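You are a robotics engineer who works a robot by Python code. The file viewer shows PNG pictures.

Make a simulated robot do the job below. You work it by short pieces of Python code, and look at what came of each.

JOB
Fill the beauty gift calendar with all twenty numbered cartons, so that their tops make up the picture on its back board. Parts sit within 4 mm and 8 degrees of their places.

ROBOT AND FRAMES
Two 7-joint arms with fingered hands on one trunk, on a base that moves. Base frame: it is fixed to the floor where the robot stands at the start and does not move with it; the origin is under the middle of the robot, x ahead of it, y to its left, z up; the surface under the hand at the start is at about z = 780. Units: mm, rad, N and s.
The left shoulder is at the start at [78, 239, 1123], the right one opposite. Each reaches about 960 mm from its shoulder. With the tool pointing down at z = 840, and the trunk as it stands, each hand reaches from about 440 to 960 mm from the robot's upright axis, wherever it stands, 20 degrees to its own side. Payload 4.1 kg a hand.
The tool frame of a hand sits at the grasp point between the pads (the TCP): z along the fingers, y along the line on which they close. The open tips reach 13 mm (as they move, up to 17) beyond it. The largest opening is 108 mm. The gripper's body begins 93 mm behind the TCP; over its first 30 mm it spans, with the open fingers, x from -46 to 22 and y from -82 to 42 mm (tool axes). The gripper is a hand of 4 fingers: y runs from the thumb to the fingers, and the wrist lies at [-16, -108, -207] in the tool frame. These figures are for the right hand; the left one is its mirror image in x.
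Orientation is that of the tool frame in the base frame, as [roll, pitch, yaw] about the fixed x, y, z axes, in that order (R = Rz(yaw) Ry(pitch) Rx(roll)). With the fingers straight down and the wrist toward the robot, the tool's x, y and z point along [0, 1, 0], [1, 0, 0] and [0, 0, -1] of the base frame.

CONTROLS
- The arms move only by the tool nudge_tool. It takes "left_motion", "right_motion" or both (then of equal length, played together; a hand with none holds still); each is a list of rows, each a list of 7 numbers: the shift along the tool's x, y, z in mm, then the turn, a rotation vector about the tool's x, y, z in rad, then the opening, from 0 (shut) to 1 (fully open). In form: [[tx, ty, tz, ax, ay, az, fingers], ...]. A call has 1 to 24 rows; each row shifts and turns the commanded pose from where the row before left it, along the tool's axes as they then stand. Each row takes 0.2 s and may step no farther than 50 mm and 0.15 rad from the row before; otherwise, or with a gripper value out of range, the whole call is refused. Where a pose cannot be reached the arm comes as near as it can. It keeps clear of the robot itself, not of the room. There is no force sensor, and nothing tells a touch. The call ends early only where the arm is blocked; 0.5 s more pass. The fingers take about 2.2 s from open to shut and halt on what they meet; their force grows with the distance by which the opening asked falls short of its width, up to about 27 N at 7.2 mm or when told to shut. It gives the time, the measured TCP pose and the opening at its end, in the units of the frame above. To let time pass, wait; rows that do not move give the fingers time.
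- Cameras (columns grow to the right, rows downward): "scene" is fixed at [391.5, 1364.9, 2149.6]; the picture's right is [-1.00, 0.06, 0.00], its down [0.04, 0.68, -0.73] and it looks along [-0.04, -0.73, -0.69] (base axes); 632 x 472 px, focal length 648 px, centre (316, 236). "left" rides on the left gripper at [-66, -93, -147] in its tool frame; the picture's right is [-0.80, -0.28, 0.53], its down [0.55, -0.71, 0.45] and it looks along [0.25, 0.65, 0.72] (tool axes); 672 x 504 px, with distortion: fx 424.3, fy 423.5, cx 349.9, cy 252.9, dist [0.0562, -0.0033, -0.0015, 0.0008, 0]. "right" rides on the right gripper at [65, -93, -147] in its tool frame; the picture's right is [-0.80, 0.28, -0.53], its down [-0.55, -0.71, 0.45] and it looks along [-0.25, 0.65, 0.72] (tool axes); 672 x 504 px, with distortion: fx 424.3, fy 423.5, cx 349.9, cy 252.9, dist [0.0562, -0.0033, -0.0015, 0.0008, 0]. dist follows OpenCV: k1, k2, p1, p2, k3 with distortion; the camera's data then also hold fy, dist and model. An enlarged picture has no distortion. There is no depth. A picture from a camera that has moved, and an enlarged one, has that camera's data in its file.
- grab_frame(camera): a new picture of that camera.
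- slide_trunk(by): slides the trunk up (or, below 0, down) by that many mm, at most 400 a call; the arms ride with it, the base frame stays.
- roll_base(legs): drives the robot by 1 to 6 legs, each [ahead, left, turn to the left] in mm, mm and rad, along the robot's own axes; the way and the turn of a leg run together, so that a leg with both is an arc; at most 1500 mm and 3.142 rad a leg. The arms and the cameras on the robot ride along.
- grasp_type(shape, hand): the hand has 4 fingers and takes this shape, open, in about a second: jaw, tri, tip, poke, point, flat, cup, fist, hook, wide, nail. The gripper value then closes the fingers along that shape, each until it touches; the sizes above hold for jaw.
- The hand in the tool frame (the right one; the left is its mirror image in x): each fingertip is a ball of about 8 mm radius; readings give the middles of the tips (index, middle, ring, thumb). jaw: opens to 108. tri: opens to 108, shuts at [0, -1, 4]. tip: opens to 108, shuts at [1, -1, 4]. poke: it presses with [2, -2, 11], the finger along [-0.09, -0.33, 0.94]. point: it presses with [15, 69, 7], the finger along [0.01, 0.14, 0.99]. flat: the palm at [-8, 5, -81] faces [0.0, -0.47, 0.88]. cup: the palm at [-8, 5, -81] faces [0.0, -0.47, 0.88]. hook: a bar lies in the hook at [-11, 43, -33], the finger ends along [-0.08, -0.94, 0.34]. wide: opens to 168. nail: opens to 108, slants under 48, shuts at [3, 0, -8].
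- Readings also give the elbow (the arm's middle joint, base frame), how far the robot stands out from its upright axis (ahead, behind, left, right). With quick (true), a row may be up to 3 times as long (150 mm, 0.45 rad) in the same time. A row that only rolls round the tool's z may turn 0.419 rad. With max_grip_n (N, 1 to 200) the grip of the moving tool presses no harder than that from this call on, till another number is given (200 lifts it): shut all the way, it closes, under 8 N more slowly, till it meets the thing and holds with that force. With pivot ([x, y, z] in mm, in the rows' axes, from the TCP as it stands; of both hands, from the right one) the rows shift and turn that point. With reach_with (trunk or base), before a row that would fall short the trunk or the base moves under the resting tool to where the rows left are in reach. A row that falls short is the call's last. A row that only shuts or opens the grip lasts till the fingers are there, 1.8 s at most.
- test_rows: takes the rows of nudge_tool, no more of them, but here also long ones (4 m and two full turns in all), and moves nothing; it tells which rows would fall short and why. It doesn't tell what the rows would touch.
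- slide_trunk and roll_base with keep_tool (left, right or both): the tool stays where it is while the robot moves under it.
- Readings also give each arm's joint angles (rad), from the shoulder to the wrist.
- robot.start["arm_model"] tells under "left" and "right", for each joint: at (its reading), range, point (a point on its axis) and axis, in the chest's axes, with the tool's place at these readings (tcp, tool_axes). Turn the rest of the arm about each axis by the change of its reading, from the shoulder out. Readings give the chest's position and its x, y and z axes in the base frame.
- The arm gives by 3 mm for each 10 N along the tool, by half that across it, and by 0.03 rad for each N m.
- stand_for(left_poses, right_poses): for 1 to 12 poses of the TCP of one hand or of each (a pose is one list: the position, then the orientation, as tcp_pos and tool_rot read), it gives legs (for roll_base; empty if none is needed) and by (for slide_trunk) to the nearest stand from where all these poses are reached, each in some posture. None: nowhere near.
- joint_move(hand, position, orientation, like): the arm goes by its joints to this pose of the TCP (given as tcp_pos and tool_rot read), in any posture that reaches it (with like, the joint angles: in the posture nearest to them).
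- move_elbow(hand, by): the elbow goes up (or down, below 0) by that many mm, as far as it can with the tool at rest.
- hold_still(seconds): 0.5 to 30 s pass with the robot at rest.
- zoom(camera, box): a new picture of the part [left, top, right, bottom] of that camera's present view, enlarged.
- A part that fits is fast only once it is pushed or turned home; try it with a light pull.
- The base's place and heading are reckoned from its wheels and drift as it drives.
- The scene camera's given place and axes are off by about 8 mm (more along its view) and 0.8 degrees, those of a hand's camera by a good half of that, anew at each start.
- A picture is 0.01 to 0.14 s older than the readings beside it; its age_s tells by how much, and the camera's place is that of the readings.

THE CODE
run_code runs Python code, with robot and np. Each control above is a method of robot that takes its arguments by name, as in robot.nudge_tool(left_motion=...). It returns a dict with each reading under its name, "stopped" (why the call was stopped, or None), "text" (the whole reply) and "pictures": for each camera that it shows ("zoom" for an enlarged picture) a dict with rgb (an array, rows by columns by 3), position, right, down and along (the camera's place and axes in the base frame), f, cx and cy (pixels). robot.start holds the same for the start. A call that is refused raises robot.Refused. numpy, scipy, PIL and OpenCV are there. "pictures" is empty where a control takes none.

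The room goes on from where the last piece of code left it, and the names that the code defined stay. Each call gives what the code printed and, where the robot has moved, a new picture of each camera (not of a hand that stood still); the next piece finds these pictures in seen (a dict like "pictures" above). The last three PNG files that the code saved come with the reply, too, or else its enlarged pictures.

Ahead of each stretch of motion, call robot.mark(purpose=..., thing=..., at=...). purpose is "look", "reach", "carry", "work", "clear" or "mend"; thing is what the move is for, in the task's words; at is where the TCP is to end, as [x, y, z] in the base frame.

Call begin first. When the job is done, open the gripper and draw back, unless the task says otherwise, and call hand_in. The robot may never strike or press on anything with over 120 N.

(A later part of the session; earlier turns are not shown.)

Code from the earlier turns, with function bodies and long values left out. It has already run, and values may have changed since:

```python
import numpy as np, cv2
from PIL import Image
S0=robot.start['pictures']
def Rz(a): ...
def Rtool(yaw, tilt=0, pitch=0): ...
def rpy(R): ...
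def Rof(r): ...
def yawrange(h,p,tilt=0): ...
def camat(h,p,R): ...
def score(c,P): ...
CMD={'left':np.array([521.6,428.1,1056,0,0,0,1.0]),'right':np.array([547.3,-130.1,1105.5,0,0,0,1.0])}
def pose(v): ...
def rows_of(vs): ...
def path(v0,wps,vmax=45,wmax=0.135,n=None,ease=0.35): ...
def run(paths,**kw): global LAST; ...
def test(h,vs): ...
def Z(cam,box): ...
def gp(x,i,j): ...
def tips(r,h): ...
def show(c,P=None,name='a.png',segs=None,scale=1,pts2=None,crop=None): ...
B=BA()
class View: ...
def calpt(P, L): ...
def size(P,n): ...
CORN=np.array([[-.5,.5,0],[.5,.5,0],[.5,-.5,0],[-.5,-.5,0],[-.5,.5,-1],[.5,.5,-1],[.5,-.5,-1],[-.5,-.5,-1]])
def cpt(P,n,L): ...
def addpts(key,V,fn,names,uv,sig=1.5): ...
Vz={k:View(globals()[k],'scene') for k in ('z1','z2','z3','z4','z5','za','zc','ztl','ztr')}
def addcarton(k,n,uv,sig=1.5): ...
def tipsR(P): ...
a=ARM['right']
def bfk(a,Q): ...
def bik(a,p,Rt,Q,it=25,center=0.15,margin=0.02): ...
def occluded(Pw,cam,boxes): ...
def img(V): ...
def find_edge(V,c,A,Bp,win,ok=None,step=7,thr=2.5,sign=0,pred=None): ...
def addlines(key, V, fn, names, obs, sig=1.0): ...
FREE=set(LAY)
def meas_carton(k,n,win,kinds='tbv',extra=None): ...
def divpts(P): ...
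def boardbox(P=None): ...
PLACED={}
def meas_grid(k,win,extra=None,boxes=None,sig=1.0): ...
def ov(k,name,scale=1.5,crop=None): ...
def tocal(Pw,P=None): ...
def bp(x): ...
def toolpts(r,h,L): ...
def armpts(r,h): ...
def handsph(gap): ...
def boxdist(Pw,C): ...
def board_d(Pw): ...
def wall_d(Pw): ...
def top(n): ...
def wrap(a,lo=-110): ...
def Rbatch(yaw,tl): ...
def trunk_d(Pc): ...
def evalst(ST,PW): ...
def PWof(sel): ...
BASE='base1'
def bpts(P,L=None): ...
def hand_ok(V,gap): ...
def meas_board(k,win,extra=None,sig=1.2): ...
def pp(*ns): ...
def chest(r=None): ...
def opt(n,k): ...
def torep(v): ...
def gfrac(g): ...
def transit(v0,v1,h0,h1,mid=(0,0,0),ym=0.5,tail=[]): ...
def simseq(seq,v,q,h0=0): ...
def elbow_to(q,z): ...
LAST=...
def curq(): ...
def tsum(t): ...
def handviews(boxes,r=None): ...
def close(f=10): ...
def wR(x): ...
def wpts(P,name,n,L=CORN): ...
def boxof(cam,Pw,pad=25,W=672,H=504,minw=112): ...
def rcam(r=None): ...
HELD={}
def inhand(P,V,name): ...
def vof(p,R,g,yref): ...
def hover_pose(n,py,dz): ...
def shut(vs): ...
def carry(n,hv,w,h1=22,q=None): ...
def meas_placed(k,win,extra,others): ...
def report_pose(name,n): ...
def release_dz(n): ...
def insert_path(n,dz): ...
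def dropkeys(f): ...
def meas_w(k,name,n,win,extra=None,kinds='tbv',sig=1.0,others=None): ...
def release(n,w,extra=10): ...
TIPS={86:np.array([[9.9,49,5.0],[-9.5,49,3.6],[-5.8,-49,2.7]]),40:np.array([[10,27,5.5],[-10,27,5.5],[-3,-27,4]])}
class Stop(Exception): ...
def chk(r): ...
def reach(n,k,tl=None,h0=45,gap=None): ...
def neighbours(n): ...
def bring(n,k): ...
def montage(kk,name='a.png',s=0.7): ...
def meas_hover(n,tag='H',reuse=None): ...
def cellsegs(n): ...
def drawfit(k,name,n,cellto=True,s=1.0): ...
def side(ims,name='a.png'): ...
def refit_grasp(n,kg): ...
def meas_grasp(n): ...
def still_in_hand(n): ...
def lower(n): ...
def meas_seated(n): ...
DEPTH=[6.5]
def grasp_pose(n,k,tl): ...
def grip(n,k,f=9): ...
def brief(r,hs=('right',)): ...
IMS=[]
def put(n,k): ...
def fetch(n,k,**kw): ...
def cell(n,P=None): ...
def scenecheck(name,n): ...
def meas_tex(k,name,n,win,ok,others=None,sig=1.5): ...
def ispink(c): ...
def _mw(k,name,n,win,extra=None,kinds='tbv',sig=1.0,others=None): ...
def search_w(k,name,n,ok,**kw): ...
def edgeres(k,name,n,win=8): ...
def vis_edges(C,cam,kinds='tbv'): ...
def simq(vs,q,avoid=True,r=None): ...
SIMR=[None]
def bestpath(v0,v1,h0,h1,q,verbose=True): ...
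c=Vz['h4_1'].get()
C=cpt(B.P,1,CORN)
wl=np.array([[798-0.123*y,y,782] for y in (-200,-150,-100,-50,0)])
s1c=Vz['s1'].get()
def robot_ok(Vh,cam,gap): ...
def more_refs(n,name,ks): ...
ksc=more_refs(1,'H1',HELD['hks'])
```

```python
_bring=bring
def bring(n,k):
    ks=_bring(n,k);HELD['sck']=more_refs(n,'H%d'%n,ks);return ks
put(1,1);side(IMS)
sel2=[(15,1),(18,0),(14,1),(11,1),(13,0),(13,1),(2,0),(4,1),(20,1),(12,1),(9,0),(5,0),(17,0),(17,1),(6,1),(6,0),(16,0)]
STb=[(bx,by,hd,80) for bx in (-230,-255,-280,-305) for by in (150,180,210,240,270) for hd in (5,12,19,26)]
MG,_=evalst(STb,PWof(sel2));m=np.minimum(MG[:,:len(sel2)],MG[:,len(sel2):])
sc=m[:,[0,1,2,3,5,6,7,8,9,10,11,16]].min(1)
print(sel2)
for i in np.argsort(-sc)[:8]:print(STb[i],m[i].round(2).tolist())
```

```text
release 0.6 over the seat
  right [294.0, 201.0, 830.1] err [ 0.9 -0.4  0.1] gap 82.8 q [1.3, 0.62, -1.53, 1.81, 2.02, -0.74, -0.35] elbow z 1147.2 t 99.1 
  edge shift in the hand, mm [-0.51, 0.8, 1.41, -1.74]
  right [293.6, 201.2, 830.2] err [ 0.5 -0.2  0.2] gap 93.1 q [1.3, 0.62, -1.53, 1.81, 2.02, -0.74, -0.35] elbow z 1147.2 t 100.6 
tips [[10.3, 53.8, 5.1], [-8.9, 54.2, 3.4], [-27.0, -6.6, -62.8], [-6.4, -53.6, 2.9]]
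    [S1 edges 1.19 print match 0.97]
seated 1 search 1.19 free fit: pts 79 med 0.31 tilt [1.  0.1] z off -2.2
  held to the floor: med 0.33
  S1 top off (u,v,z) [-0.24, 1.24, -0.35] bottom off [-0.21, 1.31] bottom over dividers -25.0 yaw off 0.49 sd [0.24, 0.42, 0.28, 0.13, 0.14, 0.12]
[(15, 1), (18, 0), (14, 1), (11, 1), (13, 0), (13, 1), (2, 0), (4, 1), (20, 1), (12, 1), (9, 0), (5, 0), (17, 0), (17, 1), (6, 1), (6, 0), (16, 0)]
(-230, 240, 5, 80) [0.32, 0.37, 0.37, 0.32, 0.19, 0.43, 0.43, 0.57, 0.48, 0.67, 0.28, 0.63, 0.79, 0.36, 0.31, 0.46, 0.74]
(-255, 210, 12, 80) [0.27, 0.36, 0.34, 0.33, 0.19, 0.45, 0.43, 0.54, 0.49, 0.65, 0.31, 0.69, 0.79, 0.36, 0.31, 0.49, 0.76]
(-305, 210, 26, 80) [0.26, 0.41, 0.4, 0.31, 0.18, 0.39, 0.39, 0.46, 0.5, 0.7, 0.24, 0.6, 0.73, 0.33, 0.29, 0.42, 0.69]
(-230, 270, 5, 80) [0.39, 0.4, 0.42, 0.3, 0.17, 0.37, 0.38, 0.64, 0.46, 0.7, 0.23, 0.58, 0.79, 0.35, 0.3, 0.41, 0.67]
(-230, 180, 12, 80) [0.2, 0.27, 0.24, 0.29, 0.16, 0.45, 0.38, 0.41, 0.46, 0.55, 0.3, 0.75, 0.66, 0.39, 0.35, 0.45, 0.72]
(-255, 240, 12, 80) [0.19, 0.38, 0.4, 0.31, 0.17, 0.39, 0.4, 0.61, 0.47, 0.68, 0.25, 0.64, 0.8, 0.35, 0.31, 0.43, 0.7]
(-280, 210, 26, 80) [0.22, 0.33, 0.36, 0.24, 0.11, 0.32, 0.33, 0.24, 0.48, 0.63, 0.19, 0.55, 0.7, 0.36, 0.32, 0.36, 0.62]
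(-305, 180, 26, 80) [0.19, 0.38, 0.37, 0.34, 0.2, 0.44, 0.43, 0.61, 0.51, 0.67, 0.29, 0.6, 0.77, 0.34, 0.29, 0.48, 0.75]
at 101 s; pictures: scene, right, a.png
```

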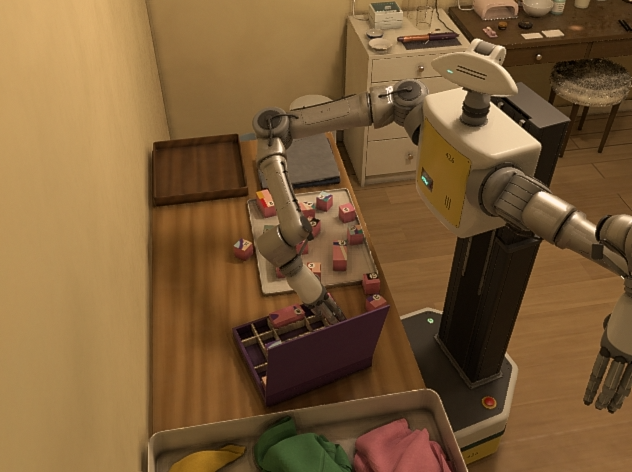

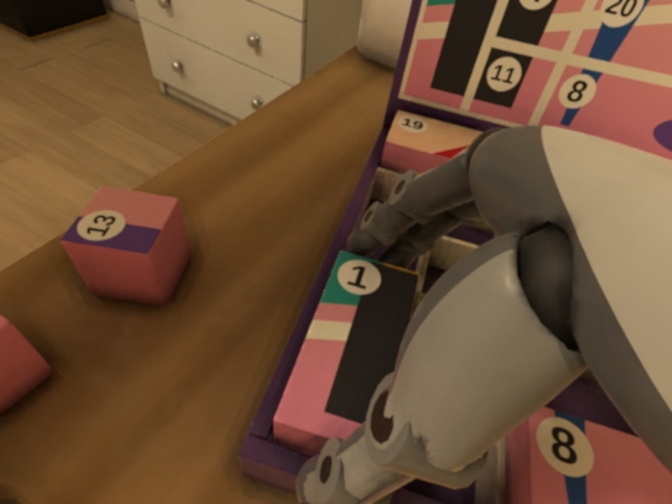

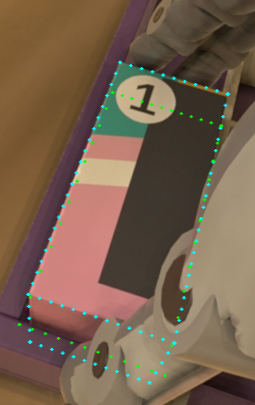

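```python
B.solve(it=2)
for m in PLACED:PLACED[m]=wpts(B.P,'S%d'%m,m)
pp('right','dims','zt','calz','base1')
S2=(-250,215,11)
b0=np.array(LAST['robot x, y, heading']);co,Rc=chest()
def ride(v,fr,to):
    v=np.array(v,float);d=to[2]-fr[2];v[:2]=Rz(d)[:2,:2]@(v[:2]-fr[:2])+to[:2];v[3]+=np.degrees(d);return v
b2=np.array([S2[0],S2[1],np.radians(S2[2])])
fake={'chest position':np.r_[b2[:2],co[2]],'chest axes':(Rz(b2[2]-b0[2])@Rc).T}
v2=np.array([470,-60,960,60,8,0,gfrac(60)]);v1=ride(v2,b2,b0);print(v1)
SIMR[0]=None;vs,q1=bestpath(CMD['right'],v1,45,0,curq())
SEQ2=[(16,0),(9,0),(15,1),(11,1),(17,1),(18,0),(14,1),(2,0),(12,1),(5,0),(4,1),(20,1),(6,1),(13,1)]
def simseq(seq,v,q,h0=0):
    for n,k in seq:
        o=opt(n,k);print(n,k)
        g=np.r_[top(n),o['gy'],o['tl'],0,gfrac(o['w']+18)]
        vs,q=bestpath(v,g,h0,45,q);g[6]=gfrac(o['w'])
        hv=np.r_[cell(n)+[0,0,48],o['py'],o['tl'],0,g[6]]
        vs,q=bestpath(g,hv,60,12,q);v=hv.copy();v[2]-=40;v[6]=gfrac(o['w']+8);h0=45
        q,oo=simq([hv,v],q,r=SIMR[0])
    return v,q
SIMR[0]=fake;simseq(SEQ2,v2,q1);SIMR[0]=None
```

```text
right [-2.28, -0.61, 3.09, -0.25, 0.2, 0.17] [0.3, 0.3, 0.36, 0.05, 0.05, 0.06]
dims [46.0, 6.3, 43.79] [0.05, 0.03, 0.06]
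zt [781.36, 783.9] [0.45, 0.75]
calz [32.89, 3.02, 4.0] [0.16, 0.01, 2.0]
base1 [1.33, 0.92, 0.29] [0.32, 0.87, 0.07]
[ 636.5 -170.2  960.    67.8    8.     0.     0.6]
  rows 15 score 0.02 margin 0.52 board 120 wall 110 trunk 304 elbow z 1146 wrist bend 0.75 ((0, 0, 0), 0.5) [1.26, 1.38, -1.36, 1.52, 2.2, -0.89, -0.64]
16 0
  rows 5 score 0.03 margin 0.57 board 475 wall 195 trunk 361 elbow z 1149 wrist bend 0.88 ((0, 0, 0), 0.5) [1.1, 1.0, -1.28, 0.89, 2.3, -1.0, -0.9]
  rows 15 score 0.00 margin 0.57 board 16 wall 195 trunk 308 elbow z 1149 wrist bend 0.29 ((0, 0, 0), 0.5) [1.39, 0.59, -1.67, 1.82, 0.63, -0.94, 1.84]
9 0
  rows 20 score -0.01 margin 0.35 board 7 wall 299 trunk 295 elbow z 1143 wrist bend 0.15 ((0, 0, 60), 0.5) [1.28, 1.5, -1.99, 1.54, 1.79, -0.15, 0.08]
  rows 17 score -0.01 margin 0.17 board 84 wall 303 trunk 181 elbow z 1189 wrist bend 0.15 ((50, -30, 0), 0.5) [1.4, 0.74, -1.78, 2.29, 0.51, -1.36, 1.94]
15 1
  rows 16 score -0.01 margin 0.08 board 74 wall 398 trunk 181 elbow z 1159 wrist bend 0.09 ((90, 0, 0), 0.5) [1.42, 1.93, -2.46, 1.99, -1.21, -0.12, 2.76]
  rows 21 score -0.01 margin 0.15 board 164 wall 145 trunk 279 elbow z 1110 wrist bend 0.07 ((60, 60, 0), 0.2) [1.31, 0.39, -0.94, 0.63, 1.83, -1.41, -1.36]
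11 1
  rows 14 score 0.02 margin -1.00 board 133 wall 144 trunk 221 elbow z 1022 wrist bend 1.46 ((0, 0, 0), 0.5) [1.19, -0.02, -2.55, 0.05, 2.84, -1.99, -2.77]
  rows 13 score 0.02 margin -1.00 board 134 wall 155 trunk 221 elbow z 1022 wrist bend 1.99 ((0, 0, 0), 0.5) [1.5, -0.01, -2.55, 0.05, 2.84, -1.99, -1.65]
17 1
  rows 14 score 0.02 margin -1.00 board 135 wall 145 trunk 251 elbow z 1068 wrist bend 1.99 ((0, 0, 0), 0.5) [1.24, 0.32, -2.55, 0.05, 2.84, -1.99, -2.98]
  rows 13 score 0.02 margin -1.00 board 167 wall 138 trunk 274 elbow z 1068 wrist bend 1.54 ((0, 0, 0), 0.5) [1.48, 0.18, -1.9, 0.05, 2.84, -1.54, -1.68]
18 0
  rows 14 score 0.02 margin -1.00 board 156 wall 141 trunk 258 elbow z 1010 wrist bend 1.48 ((0, 0, 0), 0.5) [1.07, 0.33, -2.55, 0.05, 2.84, -1.99, -2.98]
  rows 25 score 0.02 margin -1.00 board -8 wall 138 trunk 221 elbow z 1010 wrist bend 0.91 ((0, 0, 0), 0.5) [1.54, -0.22, -2.55, 0.05, 2.55, -0.91, 0.43]
14 1
  rows 19 score 0.02 margin -1.00 board -15 wall 118 trunk 214 elbow z 1079 wrist bend 0.84 ((0, 0, 0), 0.5) [0.99, 0.91, -2.16, 0.05, 2.84, -1.13, -0.06]
  rows 22 score 0.02 margin -1.00 board 72 wall 143 trunk 259 elbow z 1079 wrist bend 1.13 ((0, 0, 0), 0.5) [1.51, 0.04, -1.9, 0.05, 2.84, -1.53, -1.57]
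2 0
  rows 12 score 0.02 margin -1.00 board 61 wall 143 trunk 255 elbow z 1062 wrist bend 1.47 ((0, 0, 0), 0.5) [1.27, 0.16, -2.55, 0.05, 2.84, -1.99, -2.86]
  rows 23 score 0.02 margin -1.00 board -2 wall 153 trunk 183 elbow z 1062 wrist bend 1.99 ((0, 0, 0), 0.5) [1.76, -0.38, -2.55, 0.05, 2.57, -1.99, 0.67]
12 1
  rows 15 score -0.10 margin -1.00 board -60 wall 209 trunk 133 elbow z 978 wrist bend 1.34 ((100, 0, 0), 0.3) [1.06, -0.38, -2.55, 0.05, 1.43, -1.54, 1.51]
  rows 21 score -0.07 margin -1.00 board -62 wall 243 trunk 133 elbow z 978 wrist bend 1.24 ((0, -60, 0), 0.7) [1.55, -0.38, -2.55, 0.05, 2.84, -1.24, -1.08]
5 0
  rows 17 score 0.00 margin -1.00 board -53 wall 290 trunk 140 elbow z 988 wrist bend 1.18 ((0, 0, 0), 0.5) [1.1, -0.38, -2.55, 0.05, 2.23, -1.48, -0.89]
  rows 16 score 0.02 margin -1.00 board -62 wall 191 trunk 140 elbow z 988 wrist bend 0.99 ((0, 0, 0), 0.5) [1.48, -0.38, -2.55, 0.05, 2.11, -0.99, 0.79]
4 1
  rows 15 score 0.02 margin -1.00 board -62 wall 191 trunk 139 elbow z 987 wrist bend 0.92 ((0, 0, 0), 0.5) [1.1, -0.38, -2.55, 0.05, 1.97, -1.32, 0.01]
  rows 12 score 0.02 margin -1.00 board -61 wall 290 trunk 139 elbow z 987 wrist bend 1.32 ((0, 0, 0), 0.5) [1.54, -0.38, -2.55, 0.05, 2.84, -1.46, -1.16]
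20 1
  rows 12 score -0.01 margin -1.00 board -53 wall 291 trunk 150 elbow z 1006 wrist bend 1.40 ((50, -30, 0), 0.5) [1.17, -0.38, -2.55, 0.05, 2.59, -1.99, -2.32]
  rows 12 score -0.04 margin -1.00 board -51 wall 288 trunk 150 elbow z 1006 wrist bend 1.99 ((0, 0, 60), 0.5) [1.68, -0.38, -2.55, 0.05, 2.84, -1.99, -1.19]
6 1
  rows 16 score -0.01 margin -1.00 board -35 wall 138 trunk 185 elbow z 1136 wrist bend 1.48 ((60, 60, 0), 0.8) [1.57, 0.71, -2.15, 1.1, 2.49, -1.48, -2.72]
  rows 13 score 0.01 margin 0.17 board 75 wall 207 trunk 308 elbow z 1240 wrist bend 0.52 ((0, 0, 0), 0.5) [1.76, 0.69, -1.98, 1.66, 2.63, -0.52, -1.21]
13 1
  rows 17 score 0.01 margin 0.24 board 64 wall 324 trunk 209 elbow z 1264 wrist bend 0.49 ((0, 0, 0), 0.5) [1.65, 0.6, -1.93, 2.04, 2.13, -1.17, -2.09]
  rows 16 score 0.04 margin 0.21 board 105 wall 201 trunk 212 elbow z 1241 wrist bend 0.95 ((0, 0, 0), 0.5) [1.6, 0.54, -1.82, 1.03, 2.65, -0.95, -1.4]
at 101 s; pictures: none, as the robot has not moved
```

```python
CANDS=[((0,0,0),0.5),((0,0,0),0.3),((0,0,0),0.7),((0,0,40),0.5),((50,-30,0),0.5),((-50,-30,0),0.5),((-60,0,0),0.2),((-60,0,0),0.75),((90,0,0),0.5),((0,-60,0),0.3),((0,-60,0),0.7),((100,0,0),0.3),((100,0,0),0.7),((60,60,0),0.5),((60,60,0),0.8),((60,60,0),0.2),((0,0,70),0.5),((0,0,0),0.12),((0,0,0),0.88),((-90,-30,20),0.1),((-90,-30,20),0.9)]
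LASTMN=[None]
def bestpath(v0,v1,h0,h1,q,verbose=True):
    best=None
    for mid,ym in CANDS:
        vs=transit(v0,v1,h0,h1,mid,ym);q2,o=simq(vs,q,r=SIMR[0]);mn=o.min(0)
        ends=np.minimum(o[0],o[-1])
        s=min(mn[0]-0.15,(mn[1]-min(20,max(4,ends[1]-2)))/100,(mn[2]-min(20,max(4,ends[2]-2)))/100,(mn[3]-30)/100,(mn[5]-0.25)*0.05)
        if best is None or s>best[0]:best=(s,vs,q2,mn,mid,ym)
        if s>=0:break
    LASTMN[0]=best[3]
    if verbose:print('  rows',len(best[1])-1,'score %.2f'%best[0],'margin %.2f board %.0f wall %.0f trunk %.0f elbow z %.0f bend %.2f'%tuple(best[3]),best[4:],best[2].round(2).tolist())
    return best[1],best[2]
def simseq(seq,v,q,h0=0):
    out=[]
    for n,k in seq:
        o=opt(n,k)
        g=np.r_[top(n),o['gy'],o['tl'],0,gfrac(o['w']+18)]
        vs,q=bestpath(v,g,h0,45,q,False);g[6]=gfrac(o['w']);m1=LASTMN[0];n1=len(vs)
        hv=np.r_[cell(n)+[0,0,48],o['py'],o['tl'],0,g[6]]
        vs,q=bestpath(g,hv,60,12,q,False);v=hv.copy();v[2]-=40;v[6]=gfrac(o['w']+8);h0=45;m=np.minimum(m1,LASTMN[0])
        q,oo=simq([hv,v],q,r=SIMR[0]);out.append('%d/%d: m%.2f b%.2f z%.0f r%d'%(n,k,m[0],m[5],oo[-1][4],n1+len(vs)))
        if m[0]<0:break
    print(' | '.join(out));return v,q
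SIMR[0]=fake
for z in (1150,1080,1010):
    print(z);simseq(SEQ2,v2,elbow_to(q1,z+70))
SIMR[0]=None
print(q1,(Rc@a.fk(q1)[2][3]+co))
```

```text
1150
16/0: m0.59 b0.56 z1090 r22 | 9/0: m0.17 b0.26 z1099 r39 | 15/1: m0.13 b0.07 z1128 r39 | 11/1: m-1.00 b1.46 z1110 r29
1080
16/0: m0.61 b0.93 z998 r22 | 9/0: m0.19 b0.52 z995 r38 | 15/1: m0.07 b-1.38 z1107 r37 | 11/1: m-1.00 b-1.34 z1261 r30
1010
16/0: m0.56 b1.24 z939 r22 | 9/0: m0.18 b0.90 z927 r38 | 15/1: m0.11 b0.48 z1128 r35 | 11/1: m-1.00 b1.46 z1110 r29
[ 1.3  1.4 -1.4  1.5  2.2 -0.9 -0.6] [ 339.  -430.6 1253. ]
at 101 s; pictures: none, as the robot has not moved
```

```python
SIMR[0]=fake
v,q=simseq(SEQ2[:3],v2,elbow_to(q1,1120));print(q.round(2).tolist())
o=opt(11,1);g=np.r_[top(11),o['gy'],0,0,0.5]
vs=transit(v,g,45,45,(0,0,0),0.3);qq=q
for vv in vs[:7]:
    qq,oo=simq([vv],qq,r=fake);print(vv[:4],qq.round(2).tolist(),oo[0].round(2).tolist())
SIMR[0]=None
```

```text
16/0: m0.61 b1.07 z969 r22 | 9/0: m0.20 b0.67 z963 r38 | 15/1: m0.07 b-1.38 z1107 r38
[1.36, 0.29, -2.55, 0.18, 0.34, 1.37, 1.21]
[515.7 268.4 841.4 111.5] [1.46, 0.36, -2.55, 0.45, 0.35, 1.23, 1.15] [-1.0, 152.3, 155.84, 295.85, 1152.13, -1.23]
[515.7 268.4 865.4 111.5] [1.43, 0.32, -2.55, 0.28, 0.34, 1.34, 1.21] [-1.0, 158.93, 147.52, 290.73, 1136.07, -1.34]
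[498.6 260.3 896.8 113.3] [1.53, 0.48, -2.27, 0.6, 0.04, 1.22, 1.23] [0.3, 167.18, 159.45, 308.41, 1197.68, -1.22]
[459.8 241.8 903.9 117.8] [1.6, 0.62, -2.23, 0.92, -0.05, 1.1, 1.2] [0.34, 170.96, 192.76, 319.15, 1241.36, -1.1]
[420.5 223.2 907.9 122.5] [1.65, 0.72, -2.22, 1.14, -0.12, 1.03, 1.16] [0.34, 174.39, 226.32, 325.02, 1267.43, -1.03]
[381.2 204.5 910.3 127.7] [1.68, 0.8, -2.22, 1.31, -0.18, 0.99, 1.12] [0.34, 177.98, 259.63, 329.14, 1286.02, -0.99]
[341.8 185.7 911.4 133.9] [1.7, 0.87, -2.23, 1.45, -0.25, 0.97, 1.07] [0.33, 181.99, 292.22, 332.1, 1299.96, -0.97]
at 101 s; pictures: none, as the robot has not moved
```

```python
for s in ([(9,1)],[(16,0)],[(5,0)],[(17,0)],[(17,1)],[(6,1)],[(9,1),(16,0)]):
    simseq(s,CMD['right'],curq(),45)
def trystand(S2,seq,v2,ze):
    b2=np.array([S2[0],S2[1],np.radians(S2[2])])
    fake={'chest position':np.r_[b2[:2],co[2]+(S2[3] if len(S2)>3 else 0)],'chest axes':(Rz(b2[2]-b0[2])@Rc).T}
    cf,Rf=chest(fake);p,R=pose(v2);q,ok=a.ik(Rf.T@(p-cf),Rf.T@R,curq(),200)
    SIMR[0]=fake;print(S2,ze,ok);simseq(seq,v2,elbow_to(q,ze));SIMR[0]=None
SEQ3=[(14,1),(11,1),(18,0),(15,1),(17,1),(2,0),(12,1),(5,0),(4,1),(20,1),(6,1),(13,1)]
for S in ((-230,270,5),(-210,280,0),(-250,290,10)):
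    for ze in (1150,1060):trystand(S,SEQ3,np.array([400,-150,950,20,0,0,0.55]),ze)
```

```text
9/1: m0.25 b0.65 z1122 r34
16/0: m0.36 b0.26 z1091 r30
5/0: m0.13 b0.46 z1087 r34
17/0: m0.05 b0.41 z1103 r27
17/1: m0.40 b0.75 z1161 r29
6/1: m0.46 b0.63 z1159 r29
9/1: m0.25 b0.65 z1122 r34 | 16/0: m0.30 b0.41 z1059 r31
(-230, 270, 5) 1150 True
14/1: m0.18 b0.92 z1063 r34 | 11/1: m0.20 b1.23 z1064 r29 | 18/0: m0.18 b0.97 z1037 r41 | 15/1: m0.03 b0.61 z1110 r38 | 17/1: m0.06 b1.18 z1146 r33 | 2/0: m0.24 b0.61 z1067 r37 | 12/1: m0.22 b0.64 z1140 r36 | 5/0: m0.51 b0.57 z1118 r35 | 4/1: m0.39 b0.42 z1191 r29 | 20/1: m0.45 b0.76 z1177 r26 | 6/1: m0.17 b0.73 z1202 r28 | 13/1: m0.33 b0.70 z1169 r35
(-230, 270, 5) 1060 True
14/1: m0.19 b1.24 z1030 r34 | 11/1: m0.18 b1.24 z1070 r29 | 18/0: m0.19 b0.95 z1040 r41 | 15/1: m0.03 b0.61 z1110 r38 | 17/1: m0.06 b1.18 z1146 r33 | 2/0: m0.24 b0.61 z1067 r37 | 12/1: m0.22 b0.64 z1140 r36 | 5/0: m0.51 b0.57 z1118 r35 | 4/1: m0.39 b0.42 z1191 r29 | 20/1: m0.45 b0.76 z1177 r26 | 6/1: m0.17 b0.73 z1202 r28 | 13/1: m0.33 b0.70 z1169 r35
(-210, 280, 0) 1150 True
14/1: m0.18 b0.92 z1068 r34 | 11/1: m0.21 b1.22 z1068 r29 | 18/0: m0.17 b0.92 z1047 r41 | 15/1: m0.08 b-1.51 z1117 r43 | 17/1: m-1.00 b-1.54 z1194 r31
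(-210, 280, 0) 1060 True
14/1: m0.19 b1.24 z1033 r34 | 11/1: m0.18 b1.26 z1065 r29 | 18/0: m0.16 b0.91 z1049 r41 | 15/1: m0.08 b-1.51 z1117 r43 | 17/1: m-1.00 b-1.54 z1194 r31
(-250, 290, 10) 1150 True
14/1: m0.23 b0.91 z1053 r34 | 11/1: m0.20 b1.26 z1073 r29 | 18/0: m0.19 b0.97 z1029 r41 | 15/1: m-1.00 b-0.55 z1375 r37
(-250, 290, 10) 1060 True
14/1: m0.23 b1.23 z1022 r34 | 11/1: m0.17 b1.25 z1074 r29 | 18/0: m0.19 b0.97 z1030 r41 | 15/1: m-1.00 b-0.55 z1375 r37
at 101 s; pictures: none, as the robot has not moved
```

```python
TIPS[40]=np.array([[9.5,25,4.0],[-9.5,25,4.0],[-2.3,-27,3.2]]);DEPTH[0]=6.0
simseq([(17,1),(6,1),(9,1),(16,0)],CMD['right'],curq(),45)
IMS.clear();fetch(17,1)
```

```text
17/1: m0.40 b0.75 z1161 r29 | 6/1: m0.47 b0.61 z1165 r28 | 9/1: m0.25 b0.56 z1146 r36 | 16/0: m0.30 b0.33 z1076 r31
  rows 14 score 0.02 margin 0.40 board 120 wall 273 trunk 238 elbow z 1146 bend 0.75 ((0, 0, 0), 0.5) [1.14, 1.06, -1.41, 2.06, 1.97, -1.4, -1.8]
  right [356.7, -71.5, 824.2] err [-1.3  0.  -0.7] gap 58.8 q [1.15, 1.06, -1.44, 2.07, 1.97, -1.38, -1.8] elbow z 1168.7 t 104.0 
  right [357.0, -71.2, 824.1] err [-1.   0.3 -0.8] gap 36.3 q [1.15, 1.06, -1.44, 2.07, 1.97, -1.38, -1.8] elbow z 1168.7 t 105.9 
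tips [[10.4, 24.2, 4.3], [-9.8, 24.3, 4.7], [-26.4, -6.8, -66.3], [-1.7, -26.4, 3.3]]
    [G17 edges 0.83 print match 0.92]
grasp 17 search 0.83 top centre in tool [-2.7 -0.7 -4.6] moved [-0.5  2.2  1.2] tilt [-1.7 -0.7] pts 127 med 0.36 tips below top [8.1 7.9 7.3]
  rows 13 score 0.02 margin 0.40 board 166 wall 201 trunk 247 elbow z 1171 bend 0.68 ((0, 0, 0), 0.5) [1.41, 0.62, -1.51, 1.59, 1.8, -0.68, -0.51]
every row is in reach
  right [469.4, 247.3, 877.3] err [-0.8 -0.2  0.2] gap 35.1 q [1.4, 0.64, -1.49, 1.61, 1.78, -0.7, -0.49] elbow z 1187.4 t 109.0 
tips [[8.8, 24.1, 3.8], [-9.8, 24.3, 4.7], [-27.0, -3.5, -71.1], [-1.7, -26.4, 3.3]]
    [H17 edges 1.07 print match 0.98]
hover 17 search 1.07 g:282/0.17 g:125/0.22 b:119/0.03 t:30/0.13 t:39/0.32 t:53/0.14 t:19/0.14 t:11/0.19 t:53/0.09 w:137/0.47 t:38/1.61 pose corr [-0.6, -0.12, -0.35, -0.03, 0.09, -0.05] slip [1.7, -0.1, -2.0, -0.4, -1.8, -0.4]
  H17 top off (u,v,z) [-3.12, 0.14, 50.14] bottom off [-2.07, 0.31] bottom over dividers 25.6 yaw off 0.46 sd [0.07, 0.15, 0.22, 0.12, 0.1, 0.11]
  with scene ['w:40/0.54', 't:6/0.86'] pose corr [-0.52, -0.11, -0.35, -0.05, 0.13, -0.03]
  H17 top off (u,v,z) [-2.96, 0.21, 49.99] bottom off [-1.88, 0.36] bottom over dividers 25.4 yaw off 0.36 sd [0.06, 0.08, 0.09, 0.11, 0.09, 0.1]
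at 109 s; pictures: scene, right, a.png
```

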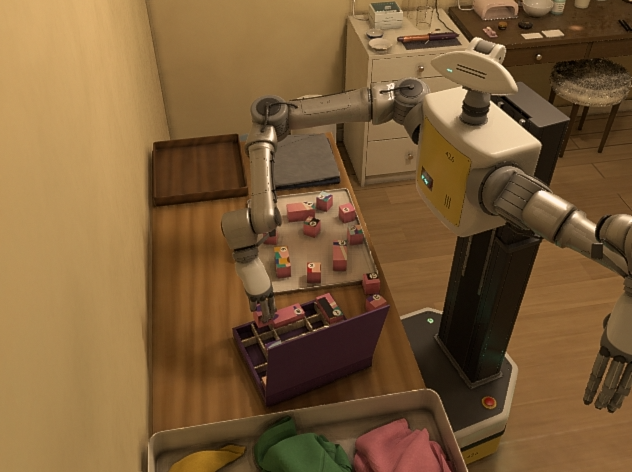

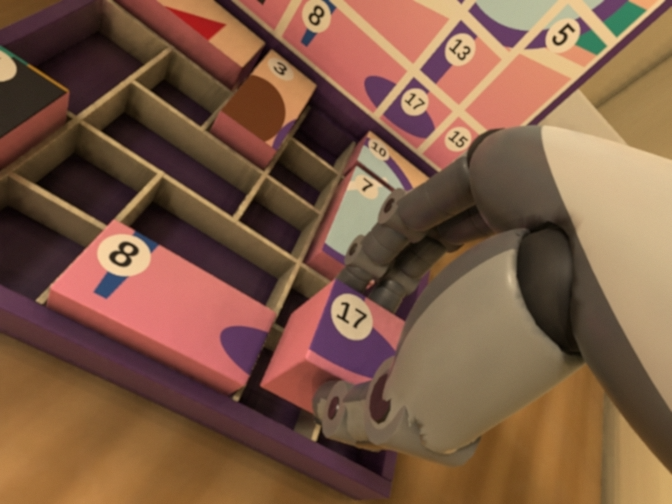

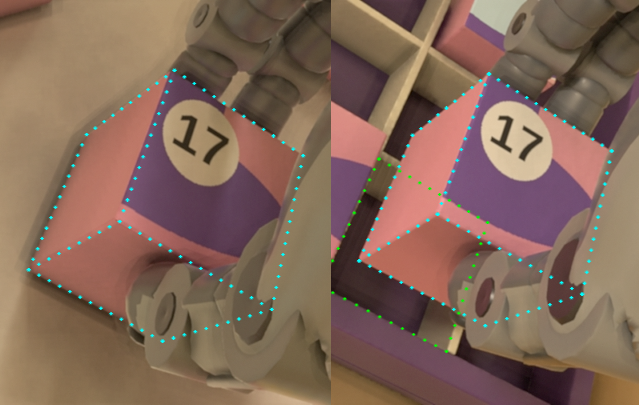

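```python
put(17,1);fetch(6,1)
```

```text
release 0.6 over the seat
  right [473.0, 250.1, 829.4] err [0.1 1.8 1.7] gap 34.5 q [1.34, 0.58, -1.51, 1.52, 1.79, -0.68, -0.56] elbow z 1153.8 t 110.7 
  edge shift in the hand, mm [0.14, 0.21, -1.16]
  right [474.5, 248.3, 828.4] err [ 1.6 -0.   0.7] gap 46.5 q [1.34, 0.58, -1.5, 1.52, 1.79, -0.68, -0.56] elbow z 1156.7 t 112.2 
tips [[9.4, 30.9, 3.4], [-9.0, 31.6, 3.5], [-26.9, -7.4, -61.4], [-3.1, -31.8, 2.3]]
    [S17 edges 1.15 print match 0.97]
seated 17 search 1.15 free fit: pts 75 med 0.28 tilt [-1.8 -1.2] z off 3.8
  held to the floor: med 0.55
  S17 top off (u,v,z) [0.97, -0.75, 1.49] bottom off [1.31, -1.0] bottom over dividers -23.1 yaw off -0.42 sd [0.07, 0.22, 0.3, 0.14, 0.19, 0.18]
Traceback (most recent call last):
  File "code66", line 2, in <module>
    put(17,1);fetch(6,1)
    ~~~^^^^^^
  File "code48", line 8, in put
    side(IMS);raise Stop('not seated?')
              ^^^^^^^^^^^^^^^^^^^^^^^^^
Stop: not seated?
at 112 s; pictures: scene, right, a.png
```

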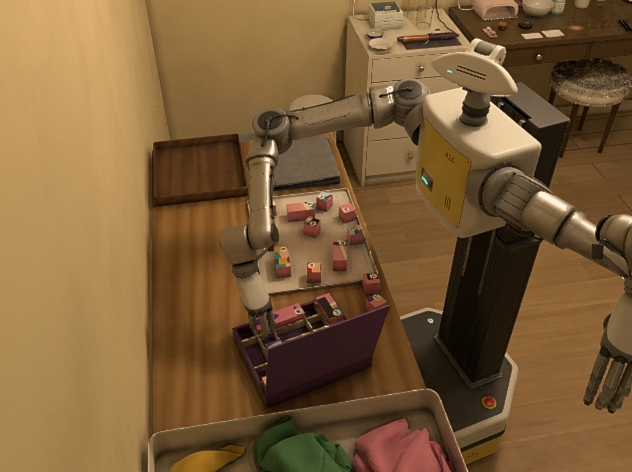

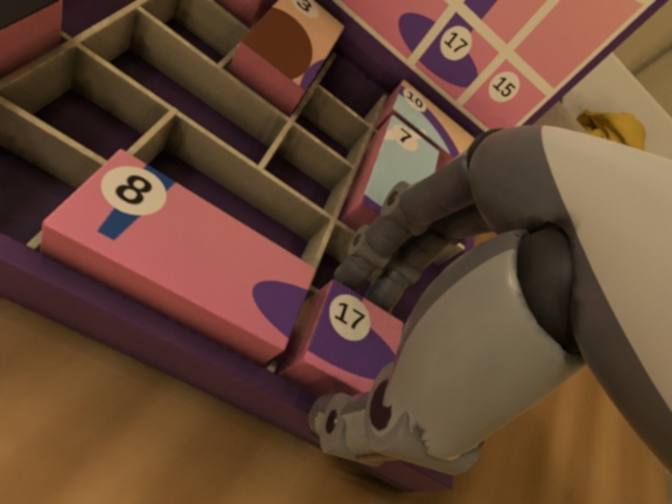

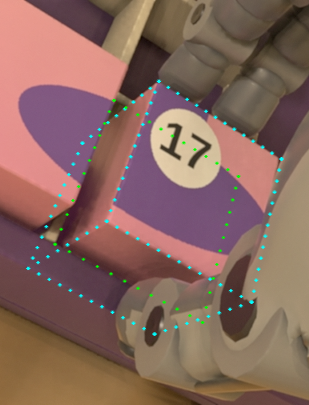

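```python
def put(n,k):
    d=lower(n)
    if len(d)<2 or np.abs(d).max()>2.2:raise Stop('moved in the hand')
    release(n,opt(n,k)['w'],8);ks,fr=meas_seated(n);IMS[:]=[drawfit(ks[0],'S%d'%n,n,True,0.8)]
    if abs(fr[2]-cell(n)[2])>5 or np.abs(fr[3:5]).max()>4:
        side(IMS);raise Stop('not seated?')
IMS.clear();reach(6,1)
k='sc%d'%len(Vz);Vz[k]=View(Z('scene',[232,288,338,367]),'scene')
for m in (17,8):
    nm='S%d'%m;seat=B.F.pop(('seat',nm))
    for win in (4,2.5):meas_w(k,nm,m,win,None,kinds='tv',sig=0.8);B.solve(free=[nm],it=3)
    report_pose(nm,m);print('   tilt',B.P[nm][3:5]);B.F[('seat',nm)]=seat;B.solve(free=[nm],it=3);PLACED[m]=wpts(B.P,nm,m)
Image.fromarray(cv2.resize(Vz[k].c['rgb'],None,fx=1.5,fy=1.5,interpolation=cv2.INTER_CUBIC)).save('b.png')
kg=grip(6,1);ks=bring(6,1);side([drawfit(kg,'G6',6,False,0.8),drawfit(ks[0],'H6',6,True,0.8)])
```

```text
rows 13 score 0.02 margin 0.50 board 154 wall 182 trunk 307 elbow z 1152 bend 0.69 ((0, 0, 0), 0.5) [1.2, 0.87, -1.38, 1.77, 2.02, -1.48, -1.84]
  right [413.0, 2.4, 824.3] err [-1.4  3.5 -0.6] gap 58.0 q [1.2, 0.87, -1.39, 1.78, 2.02, -1.47, -1.83] elbow z 1154.1 t 115.3 
  S17 top off (u,v,z) [1.59, 0.18, 0.07] bottom off [2.34, 0.25] bottom over dividers -24.5 yaw off -0.26 sd [0.03, 0.04, 0.05, 0.16, 0.2, 0.13]
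   tilt [ 0.4 -0.9]
  S8 top off (u,v,z) [-0.77, -0.86, -0.01] bottom off [-0.82, -0.75] bottom over dividers -24.6 yaw off 0.66 sd [0.02, 0.02, 0.03, 0.11, 0.08, 0.05]
   tilt [0.1 0.1]
  right [413.2, 2.3, 824.4] err [-1.2  3.4 -0.5] gap 34.9 q [1.2, 0.87, -1.39, 1.78, 2.02, -1.47, -1.83] elbow z 1153.1 t 117.0 
tips [[8.9, 24.2, 3.6], [-9.5, 23.8, 4.6], [-28.2, -7.1, -64.3], [-1.7, -27.0, 2.5]]
    [G6 edges 0.94 print match 0.80]
grasp 6 search 0.94 top centre in tool [ 1.1  0.1 -5.1] moved [-1.1  1.5 -0.3] tilt [ 0.4 -0.2] pts 115 med 0.54 tips below top [6.9 8.  6.1]
  rows 13 score 0.02 margin 0.48 board 77 wall 208 trunk 282 elbow z 1153 bend 0.58 ((0, 0, 0), 0.5) [1.46, 0.53, -1.62, 1.87, 1.4, -0.58, 0.06]
every row is in reach
  right [332.7, 294.5, 880.3] err [-0.8  2.   3.7] gap 35.2 q [1.44, 0.54, -1.59, 1.88, 1.37, -0.61, 0.07] elbow z 1188.8 t 120.8 
tips [[10.4, 24.4, 4.0], [-9.7, 24.0, 3.8], [-27.0, -5.1, -70.9], [-1.7, -27.0, 2.5]]
    [H6 edges 1.00 print match 0.96]
hover 6 search 1.00 g:61/0.32 g:168/0.23 g:24/0.30 b:126/0.29 t:48/0.29 t:17/0.53 t:16/0.17 t:24/0.52 w:116/0.46 t:56/0.79 pose corr [-0.79, 0.03, 0.99, -0.25, -0.01, -0.2] slip [0.1, -2.2, 0.7, 0.6, 3.0, -0.5]
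  H6 top off (u,v,z) [-0.86, 0.29, 52.21] bottom off [-3.07, -0.36] bottom over dividers 27.7 yaw off 0.29 sd [0.07, 0.16, 0.25, 0.14, 0.11, 0.11]
  with scene ['w:36/0.58', 't:17/1.26'] pose corr [-0.7, 0.05, 0.95, -0.25, 0.05, -0.18]
  H6 top off (u,v,z) [-0.63, 0.47, 51.78] bottom off [-2.95, -0.18] bottom over dividers 27.2 yaw off 0.29 sd [0.05, 0.08, 0.11, 0.14, 0.09, 0.1]
at 121 s; pictures: scene, right, b.png, a.png
```

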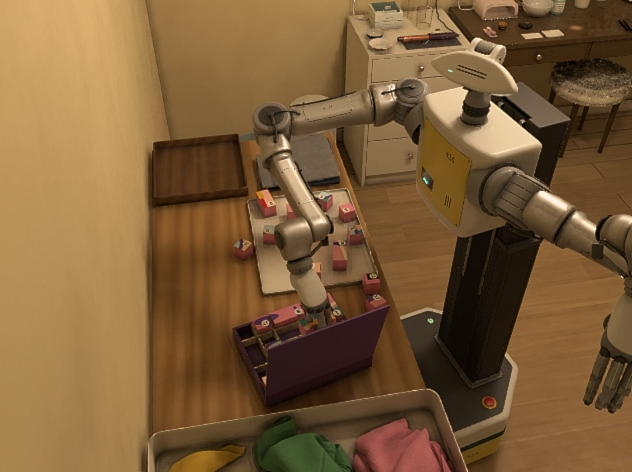

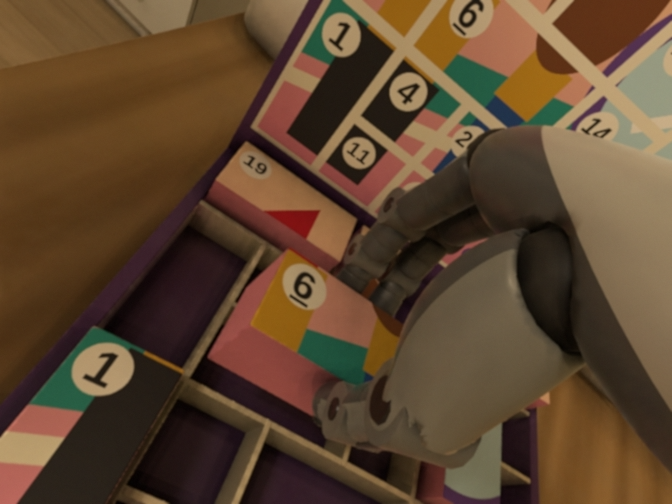

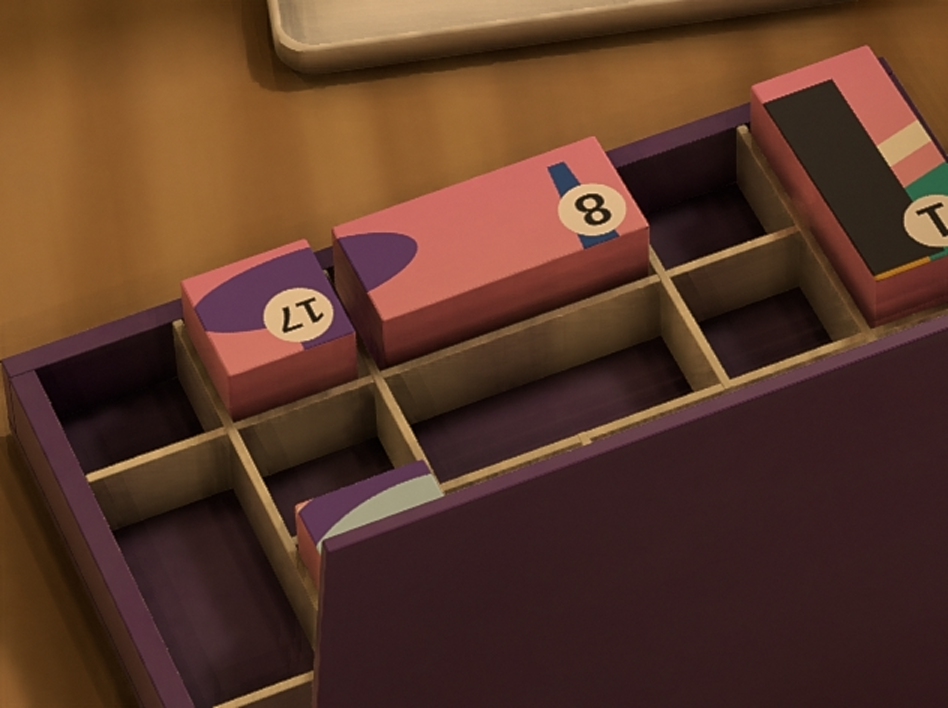

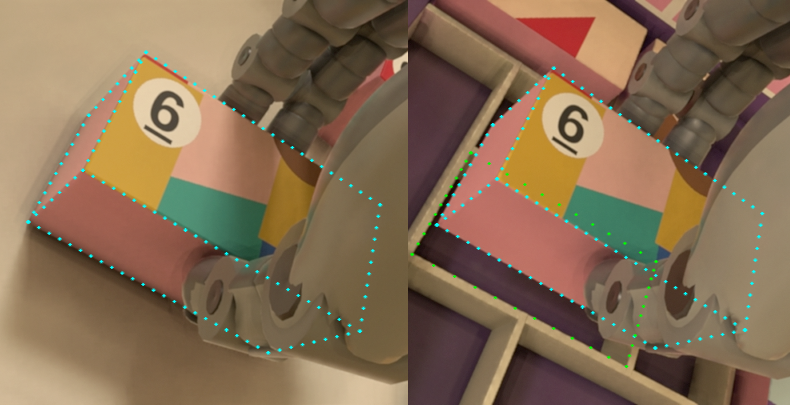

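```python
def loosefit(name,n,k):
    V=Vz[k];B.F.pop(('rest',name),None);x=B.P[name].copy();B.add(name,x,[6,6,6,6,6,6]);ok=hand_ok(V,LAST['right_finger_gap'])
    sc=search_w(k,name,n,ok,sd=(2.5,2.5,2.5,4,4,2.5))
    for win in (5,4,3):meas_w(k,name,n,win,ok,sig=1.5);B.solve(free=[name],keys=[kk for kk in B.F if kk[0]!='link'],it=3)
    B.report([kk for kk in B.F if kk[1]==k]);print(name,B.P[name],'scene said',top(n),B.P['c%d'%n][2],'in tool',inhand(B.P,V,name)[0])
loosefit('G6',6,kg)
kg17=[k[1] for k in B.F if k[0]=='w' and k[2]=='G17'][0];loosefit('G17',17,kg17)
ks=HELD['hks'];V=Vz[ks[0]]
for win in (4,3):meas_w(ks[0],'H6',6,win,hand_ok(V,35),sig=1.2);B.solve(free=['H6',V.pose],it=3)
report_pose('H6',6);print(inhand(B.P,V,'H6')[0]);B.report([kk for kk in B.F if kk[1] in (ks[0],HELD['sck'])])
side([drawfit(kg,'G6',6,False,1),drawfit(kg17,'G17',17,False,1),drawfit(HELD['sck'],'H6',6,True,2)[200:]])
```

```text
[G6 edges 0.94 print match 0.81]
('w', 'h35_0', 'G6') 115 rms 0.64 max 1.6
('t', 'h35_0', 'G6') 56 rms 0.82 max 1.8
G6 [414.7   4.7 828.    0.4  -0.1  94.5] scene said [415.7   3.2 827.7] 94.82272861466302 in tool [ 1.1 -0.  -5.3]
    [G17 edges 0.82 print match 0.91]
('w', 'h31_0', 'G17') 129 rms 0.72 max 2.7
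('t', 'h31_0', 'G17') 37 rms 1.16 max 1.9
G17 [359.3 -65.9 827.9  -0.5  -0.5  96.9] scene said [359.7 -67.5 827.7] 96.22221485204244 in tool [-2.  -0.8 -4.7]
  H6 top off (u,v,z) [-0.63, 0.47, 51.78] bottom off [-2.95, -0.18] bottom over dividers 27.2 yaw off 0.27 sd [0.05, 0.08, 0.11, 0.14, 0.09, 0.1]
[ 1.1 -1.9 -4. ]
('w', 'h36_0', 'H6') 115 rms 0.74 max 2.6
('w', 'sc127', 'H6') 36 rms 1.12 max 3.2
('t', 'sc127', 'H6') 17 rms 1.33 max 2.3
('t', 'h36_0', 'H6') 56 rms 0.85 max 1.4
at 121 s; pictures: a.png
```

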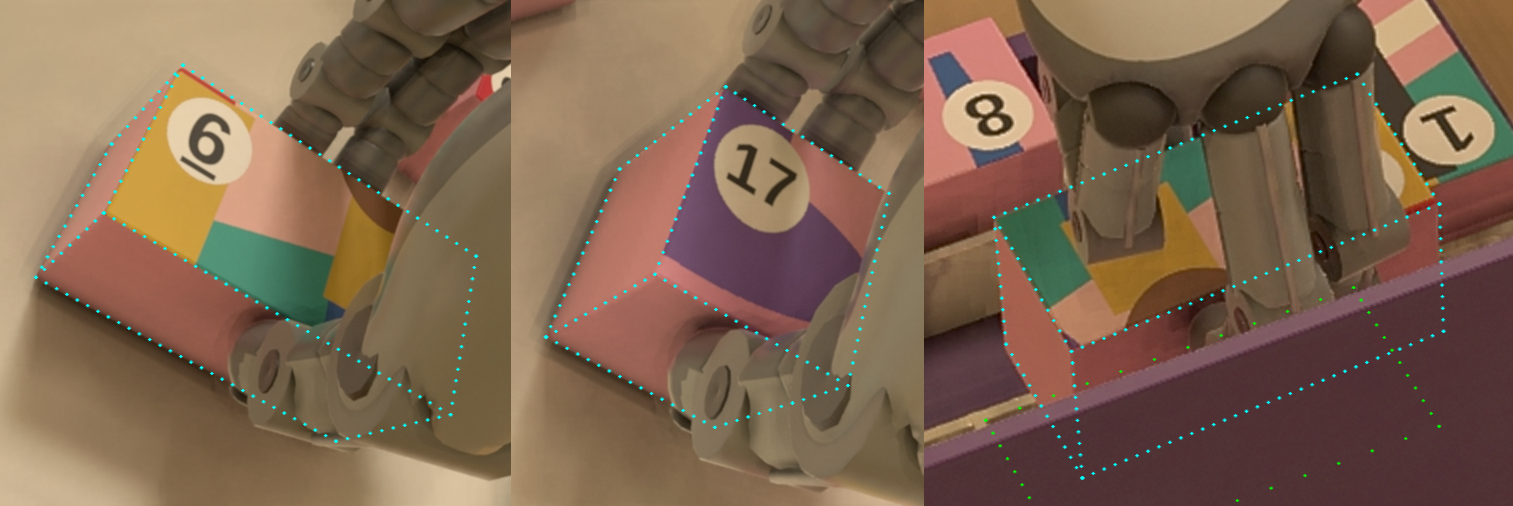

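```python
put(6,1);fetch(9,1,gap=103)
```

```text
release 15.4 over the seat
  right [333.7, 293.5, 841.7] err [-0.7  1.   1.4] gap 36.0 q [1.37, 0.52, -1.63, 1.87, 1.18, -0.57, 0.14] elbow z 1158.3 t 122.1 
  edge shift in the hand, mm [-0.93, 0.55, -0.33]
  right [334.4, 292.4, 842.8] err [-0.  -0.1  2.5] gap 45.7 q [1.37, 0.52, -1.63, 1.87, 1.18, -0.57, 0.14] elbow z 1157.9 t 123.6 
tips [[10.7, 29.1, 4.1], [-10.6, 28.3, 2.5], [-27.0, -5.1, -70.9], [-3.0, -32.3, 3.1]]
    [S6 edges 1.26 print match 0.97]
seated 6 search 1.26 free fit: pts 67 med 0.34 tilt [-1.4 -0.4] z off 2.4
  held to the floor: med 0.48
  S6 top off (u,v,z) [0.81, -0.27, 1.02] bottom off [0.8, -0.41] bottom over dividers -23.6 yaw off 0.04 sd [0.05, 0.19, 0.28, 0.15, 0.13, 0.12]
  rows 17 score 0.01 margin 0.25 board 68 wall 275 trunk 254 elbow z 1159 bend 0.53 ((0, 0, 0), 0.5) [1.06, 1.58, -1.57, 1.81, 2.4, -0.84, -1.62]
  right [456.3, -273.4, 824.3] err [-1.4  0.8 -0.1] gap 102.4 q [1.04, 1.59, -1.55, 1.83, 2.39, -0.84, -1.61] elbow z 1252.2 t 128.1 
  right [456.2, -273.0, 824.5] err [-1.5  1.2  0.1] gap 86.1 q [1.04, 1.59, -1.55, 1.83, 2.39, -0.84, -1.61] elbow z 1252.2 t 129.4 
tips [[9.7, 47.4, 5.0], [-9.1, 48.0, 3.6], [-26.9, -6.7, -62.3], [-5.4, -49.2, 2.8]]
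    [G9 edges 0.86 print match 0.89]
grasp 9 search 0.86 top centre in tool [-5.2  2.  -2.6] moved [1.2 4.1 1.2] tilt [1.1 0.5] pts 107 med 0.85 tips below top [9.2 7.8 4.8]
  rows 17 score 0.02 margin 0.23 board 46 wall 275 trunk 210 elbow z 1174 bend 0.56 ((50, -30, 0), 0.5) [1.41, 0.49, -1.62, 2.04, 1.05, -0.7, 0.44]
every row is in reach
  right [254.7, 289.4, 880.2] err [-0.9  4.3  1. ] gap 83.5 q [1.4, 0.49, -1.6, 2.06, 1.04, -0.72, 0.44] elbow z 1165.8 t 133.3 
tips [[9.7, 46.5, 4.0], [-8.9, 47.1, 3.6], [-27.2, -3.8, -70.9], [-5.4, -49.2, 2.8]]
    [H9 edges 0.92 print match 0.89]
hover 9 search 0.92 b:11/0.08 t:13/0.09 t:13/0.16 t:11/0.69 w:117/0.50 t:58/0.78 pose corr [-0.28, -0.18, 0.1, 0.06, 0.05, -0.31] slip [1.0, -2.3, -0.2, 1.6, 0.9, 0.7]
  H9 top off (u,v,z) [-0.65, 1.92, 49.67] bottom off [-1.46, 0.91] bottom over dividers 25.1 yaw off -1.33 sd [0.18, 0.16, 0.33, 0.18, 0.19, 0.11]
  with scene ['w:13/1.22'] pose corr [-0.04, -0.32, 0.75, -0.24, 0.28, -0.16]
  H9 top off (u,v,z) [-0.43, 1.74, 50.25] bottom off [-1.44, 0.59] bottom over dividers 25.7 yaw off -1.11 sd [0.1, 0.14, 0.17, 0.15, 0.14, 0.09]
at 133 s; pictures: scene, right, a.png
```

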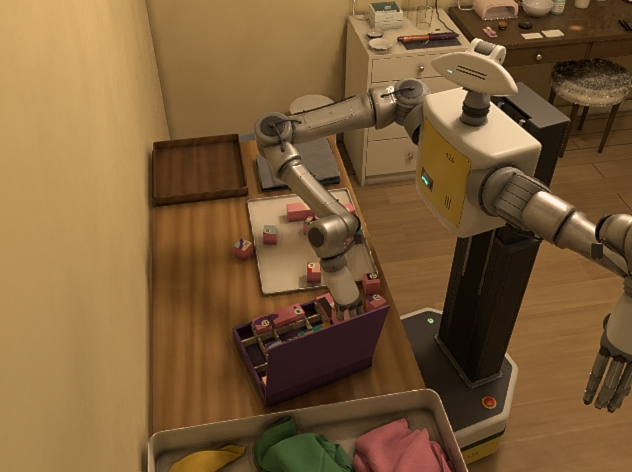

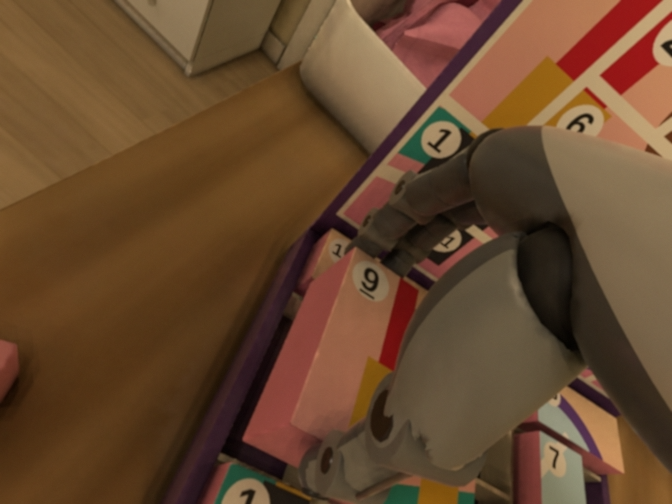

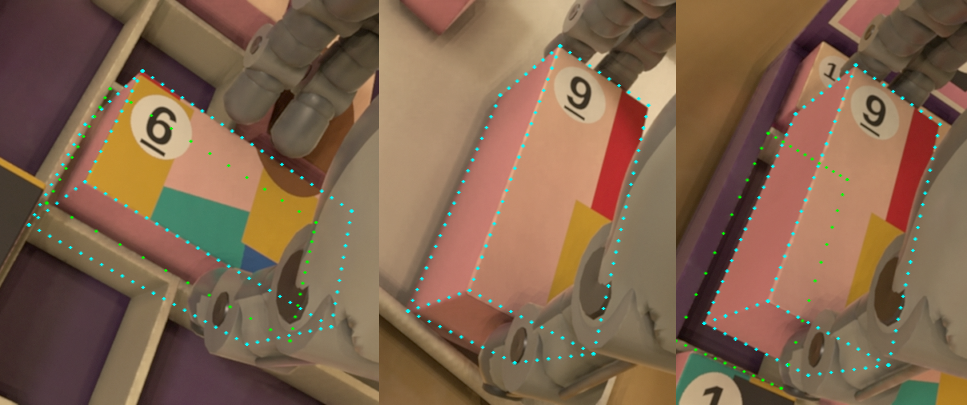

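```python
def extra_board(n,name,ks,box=(330,0,671,256)):
    V=Vz[ks[0]];k='hx%d'%len(Vz);Vz[k]=View(Z('right',box),'right',V.pose,LAST,BASE);ok=hand_ok(V,LAST['right_finger_gap'])
    k2='hx%d'%len(Vz);Vz[k2]=View(Z('right',[100,330,331,503]),'right',V.pose,LAST,BASE)
    for win in (5,3):
        C=wpts(B.P,name,n);meas_board(k,win,lambda Pw:ok(Pw)&~occluded(Pw,V.get()['position'],[C]+list(PLACED.values())),sig=1.5)
        meas_placed(k2,win+1,ok,[C]);meas_grid(k2,win,ok,[C],sig=1.5)
        B.solve(free=[name,V.pose],it=3)
    print('  more lines',['%s:%d/%.2f'%(key[0],len(B.F[key][0](B.P)),np.median(np.abs(B.F[key][0](B.P)))) for key in B.F if key[1] in(k,k2)],'pose corr',B.P[V.pose].round(2).tolist());report_pose(name,n);return k,k2
kx=extra_board(9,'H9',HELD['hks'])
side([drawfit(HELD['hks'][0],'H9',9,True,1.4),ov(kx[0],None,1.4)])
```

```text
more lines ['b:53/0.09', 'w:22/0.32', 't:8/1.05'] pose corr [-0.43, -0.36, 0.64, -0.15, -0.01, -0.21]
  H9 top off (u,v,z) [-0.78, 1.86, 50.07] bottom off [-1.57, 0.72] bottom over dividers 25.5 yaw off -1.12 sd [0.06, 0.1, 0.15, 0.13, 0.12, 0.09]
at 133 s; pictures: a.png
```

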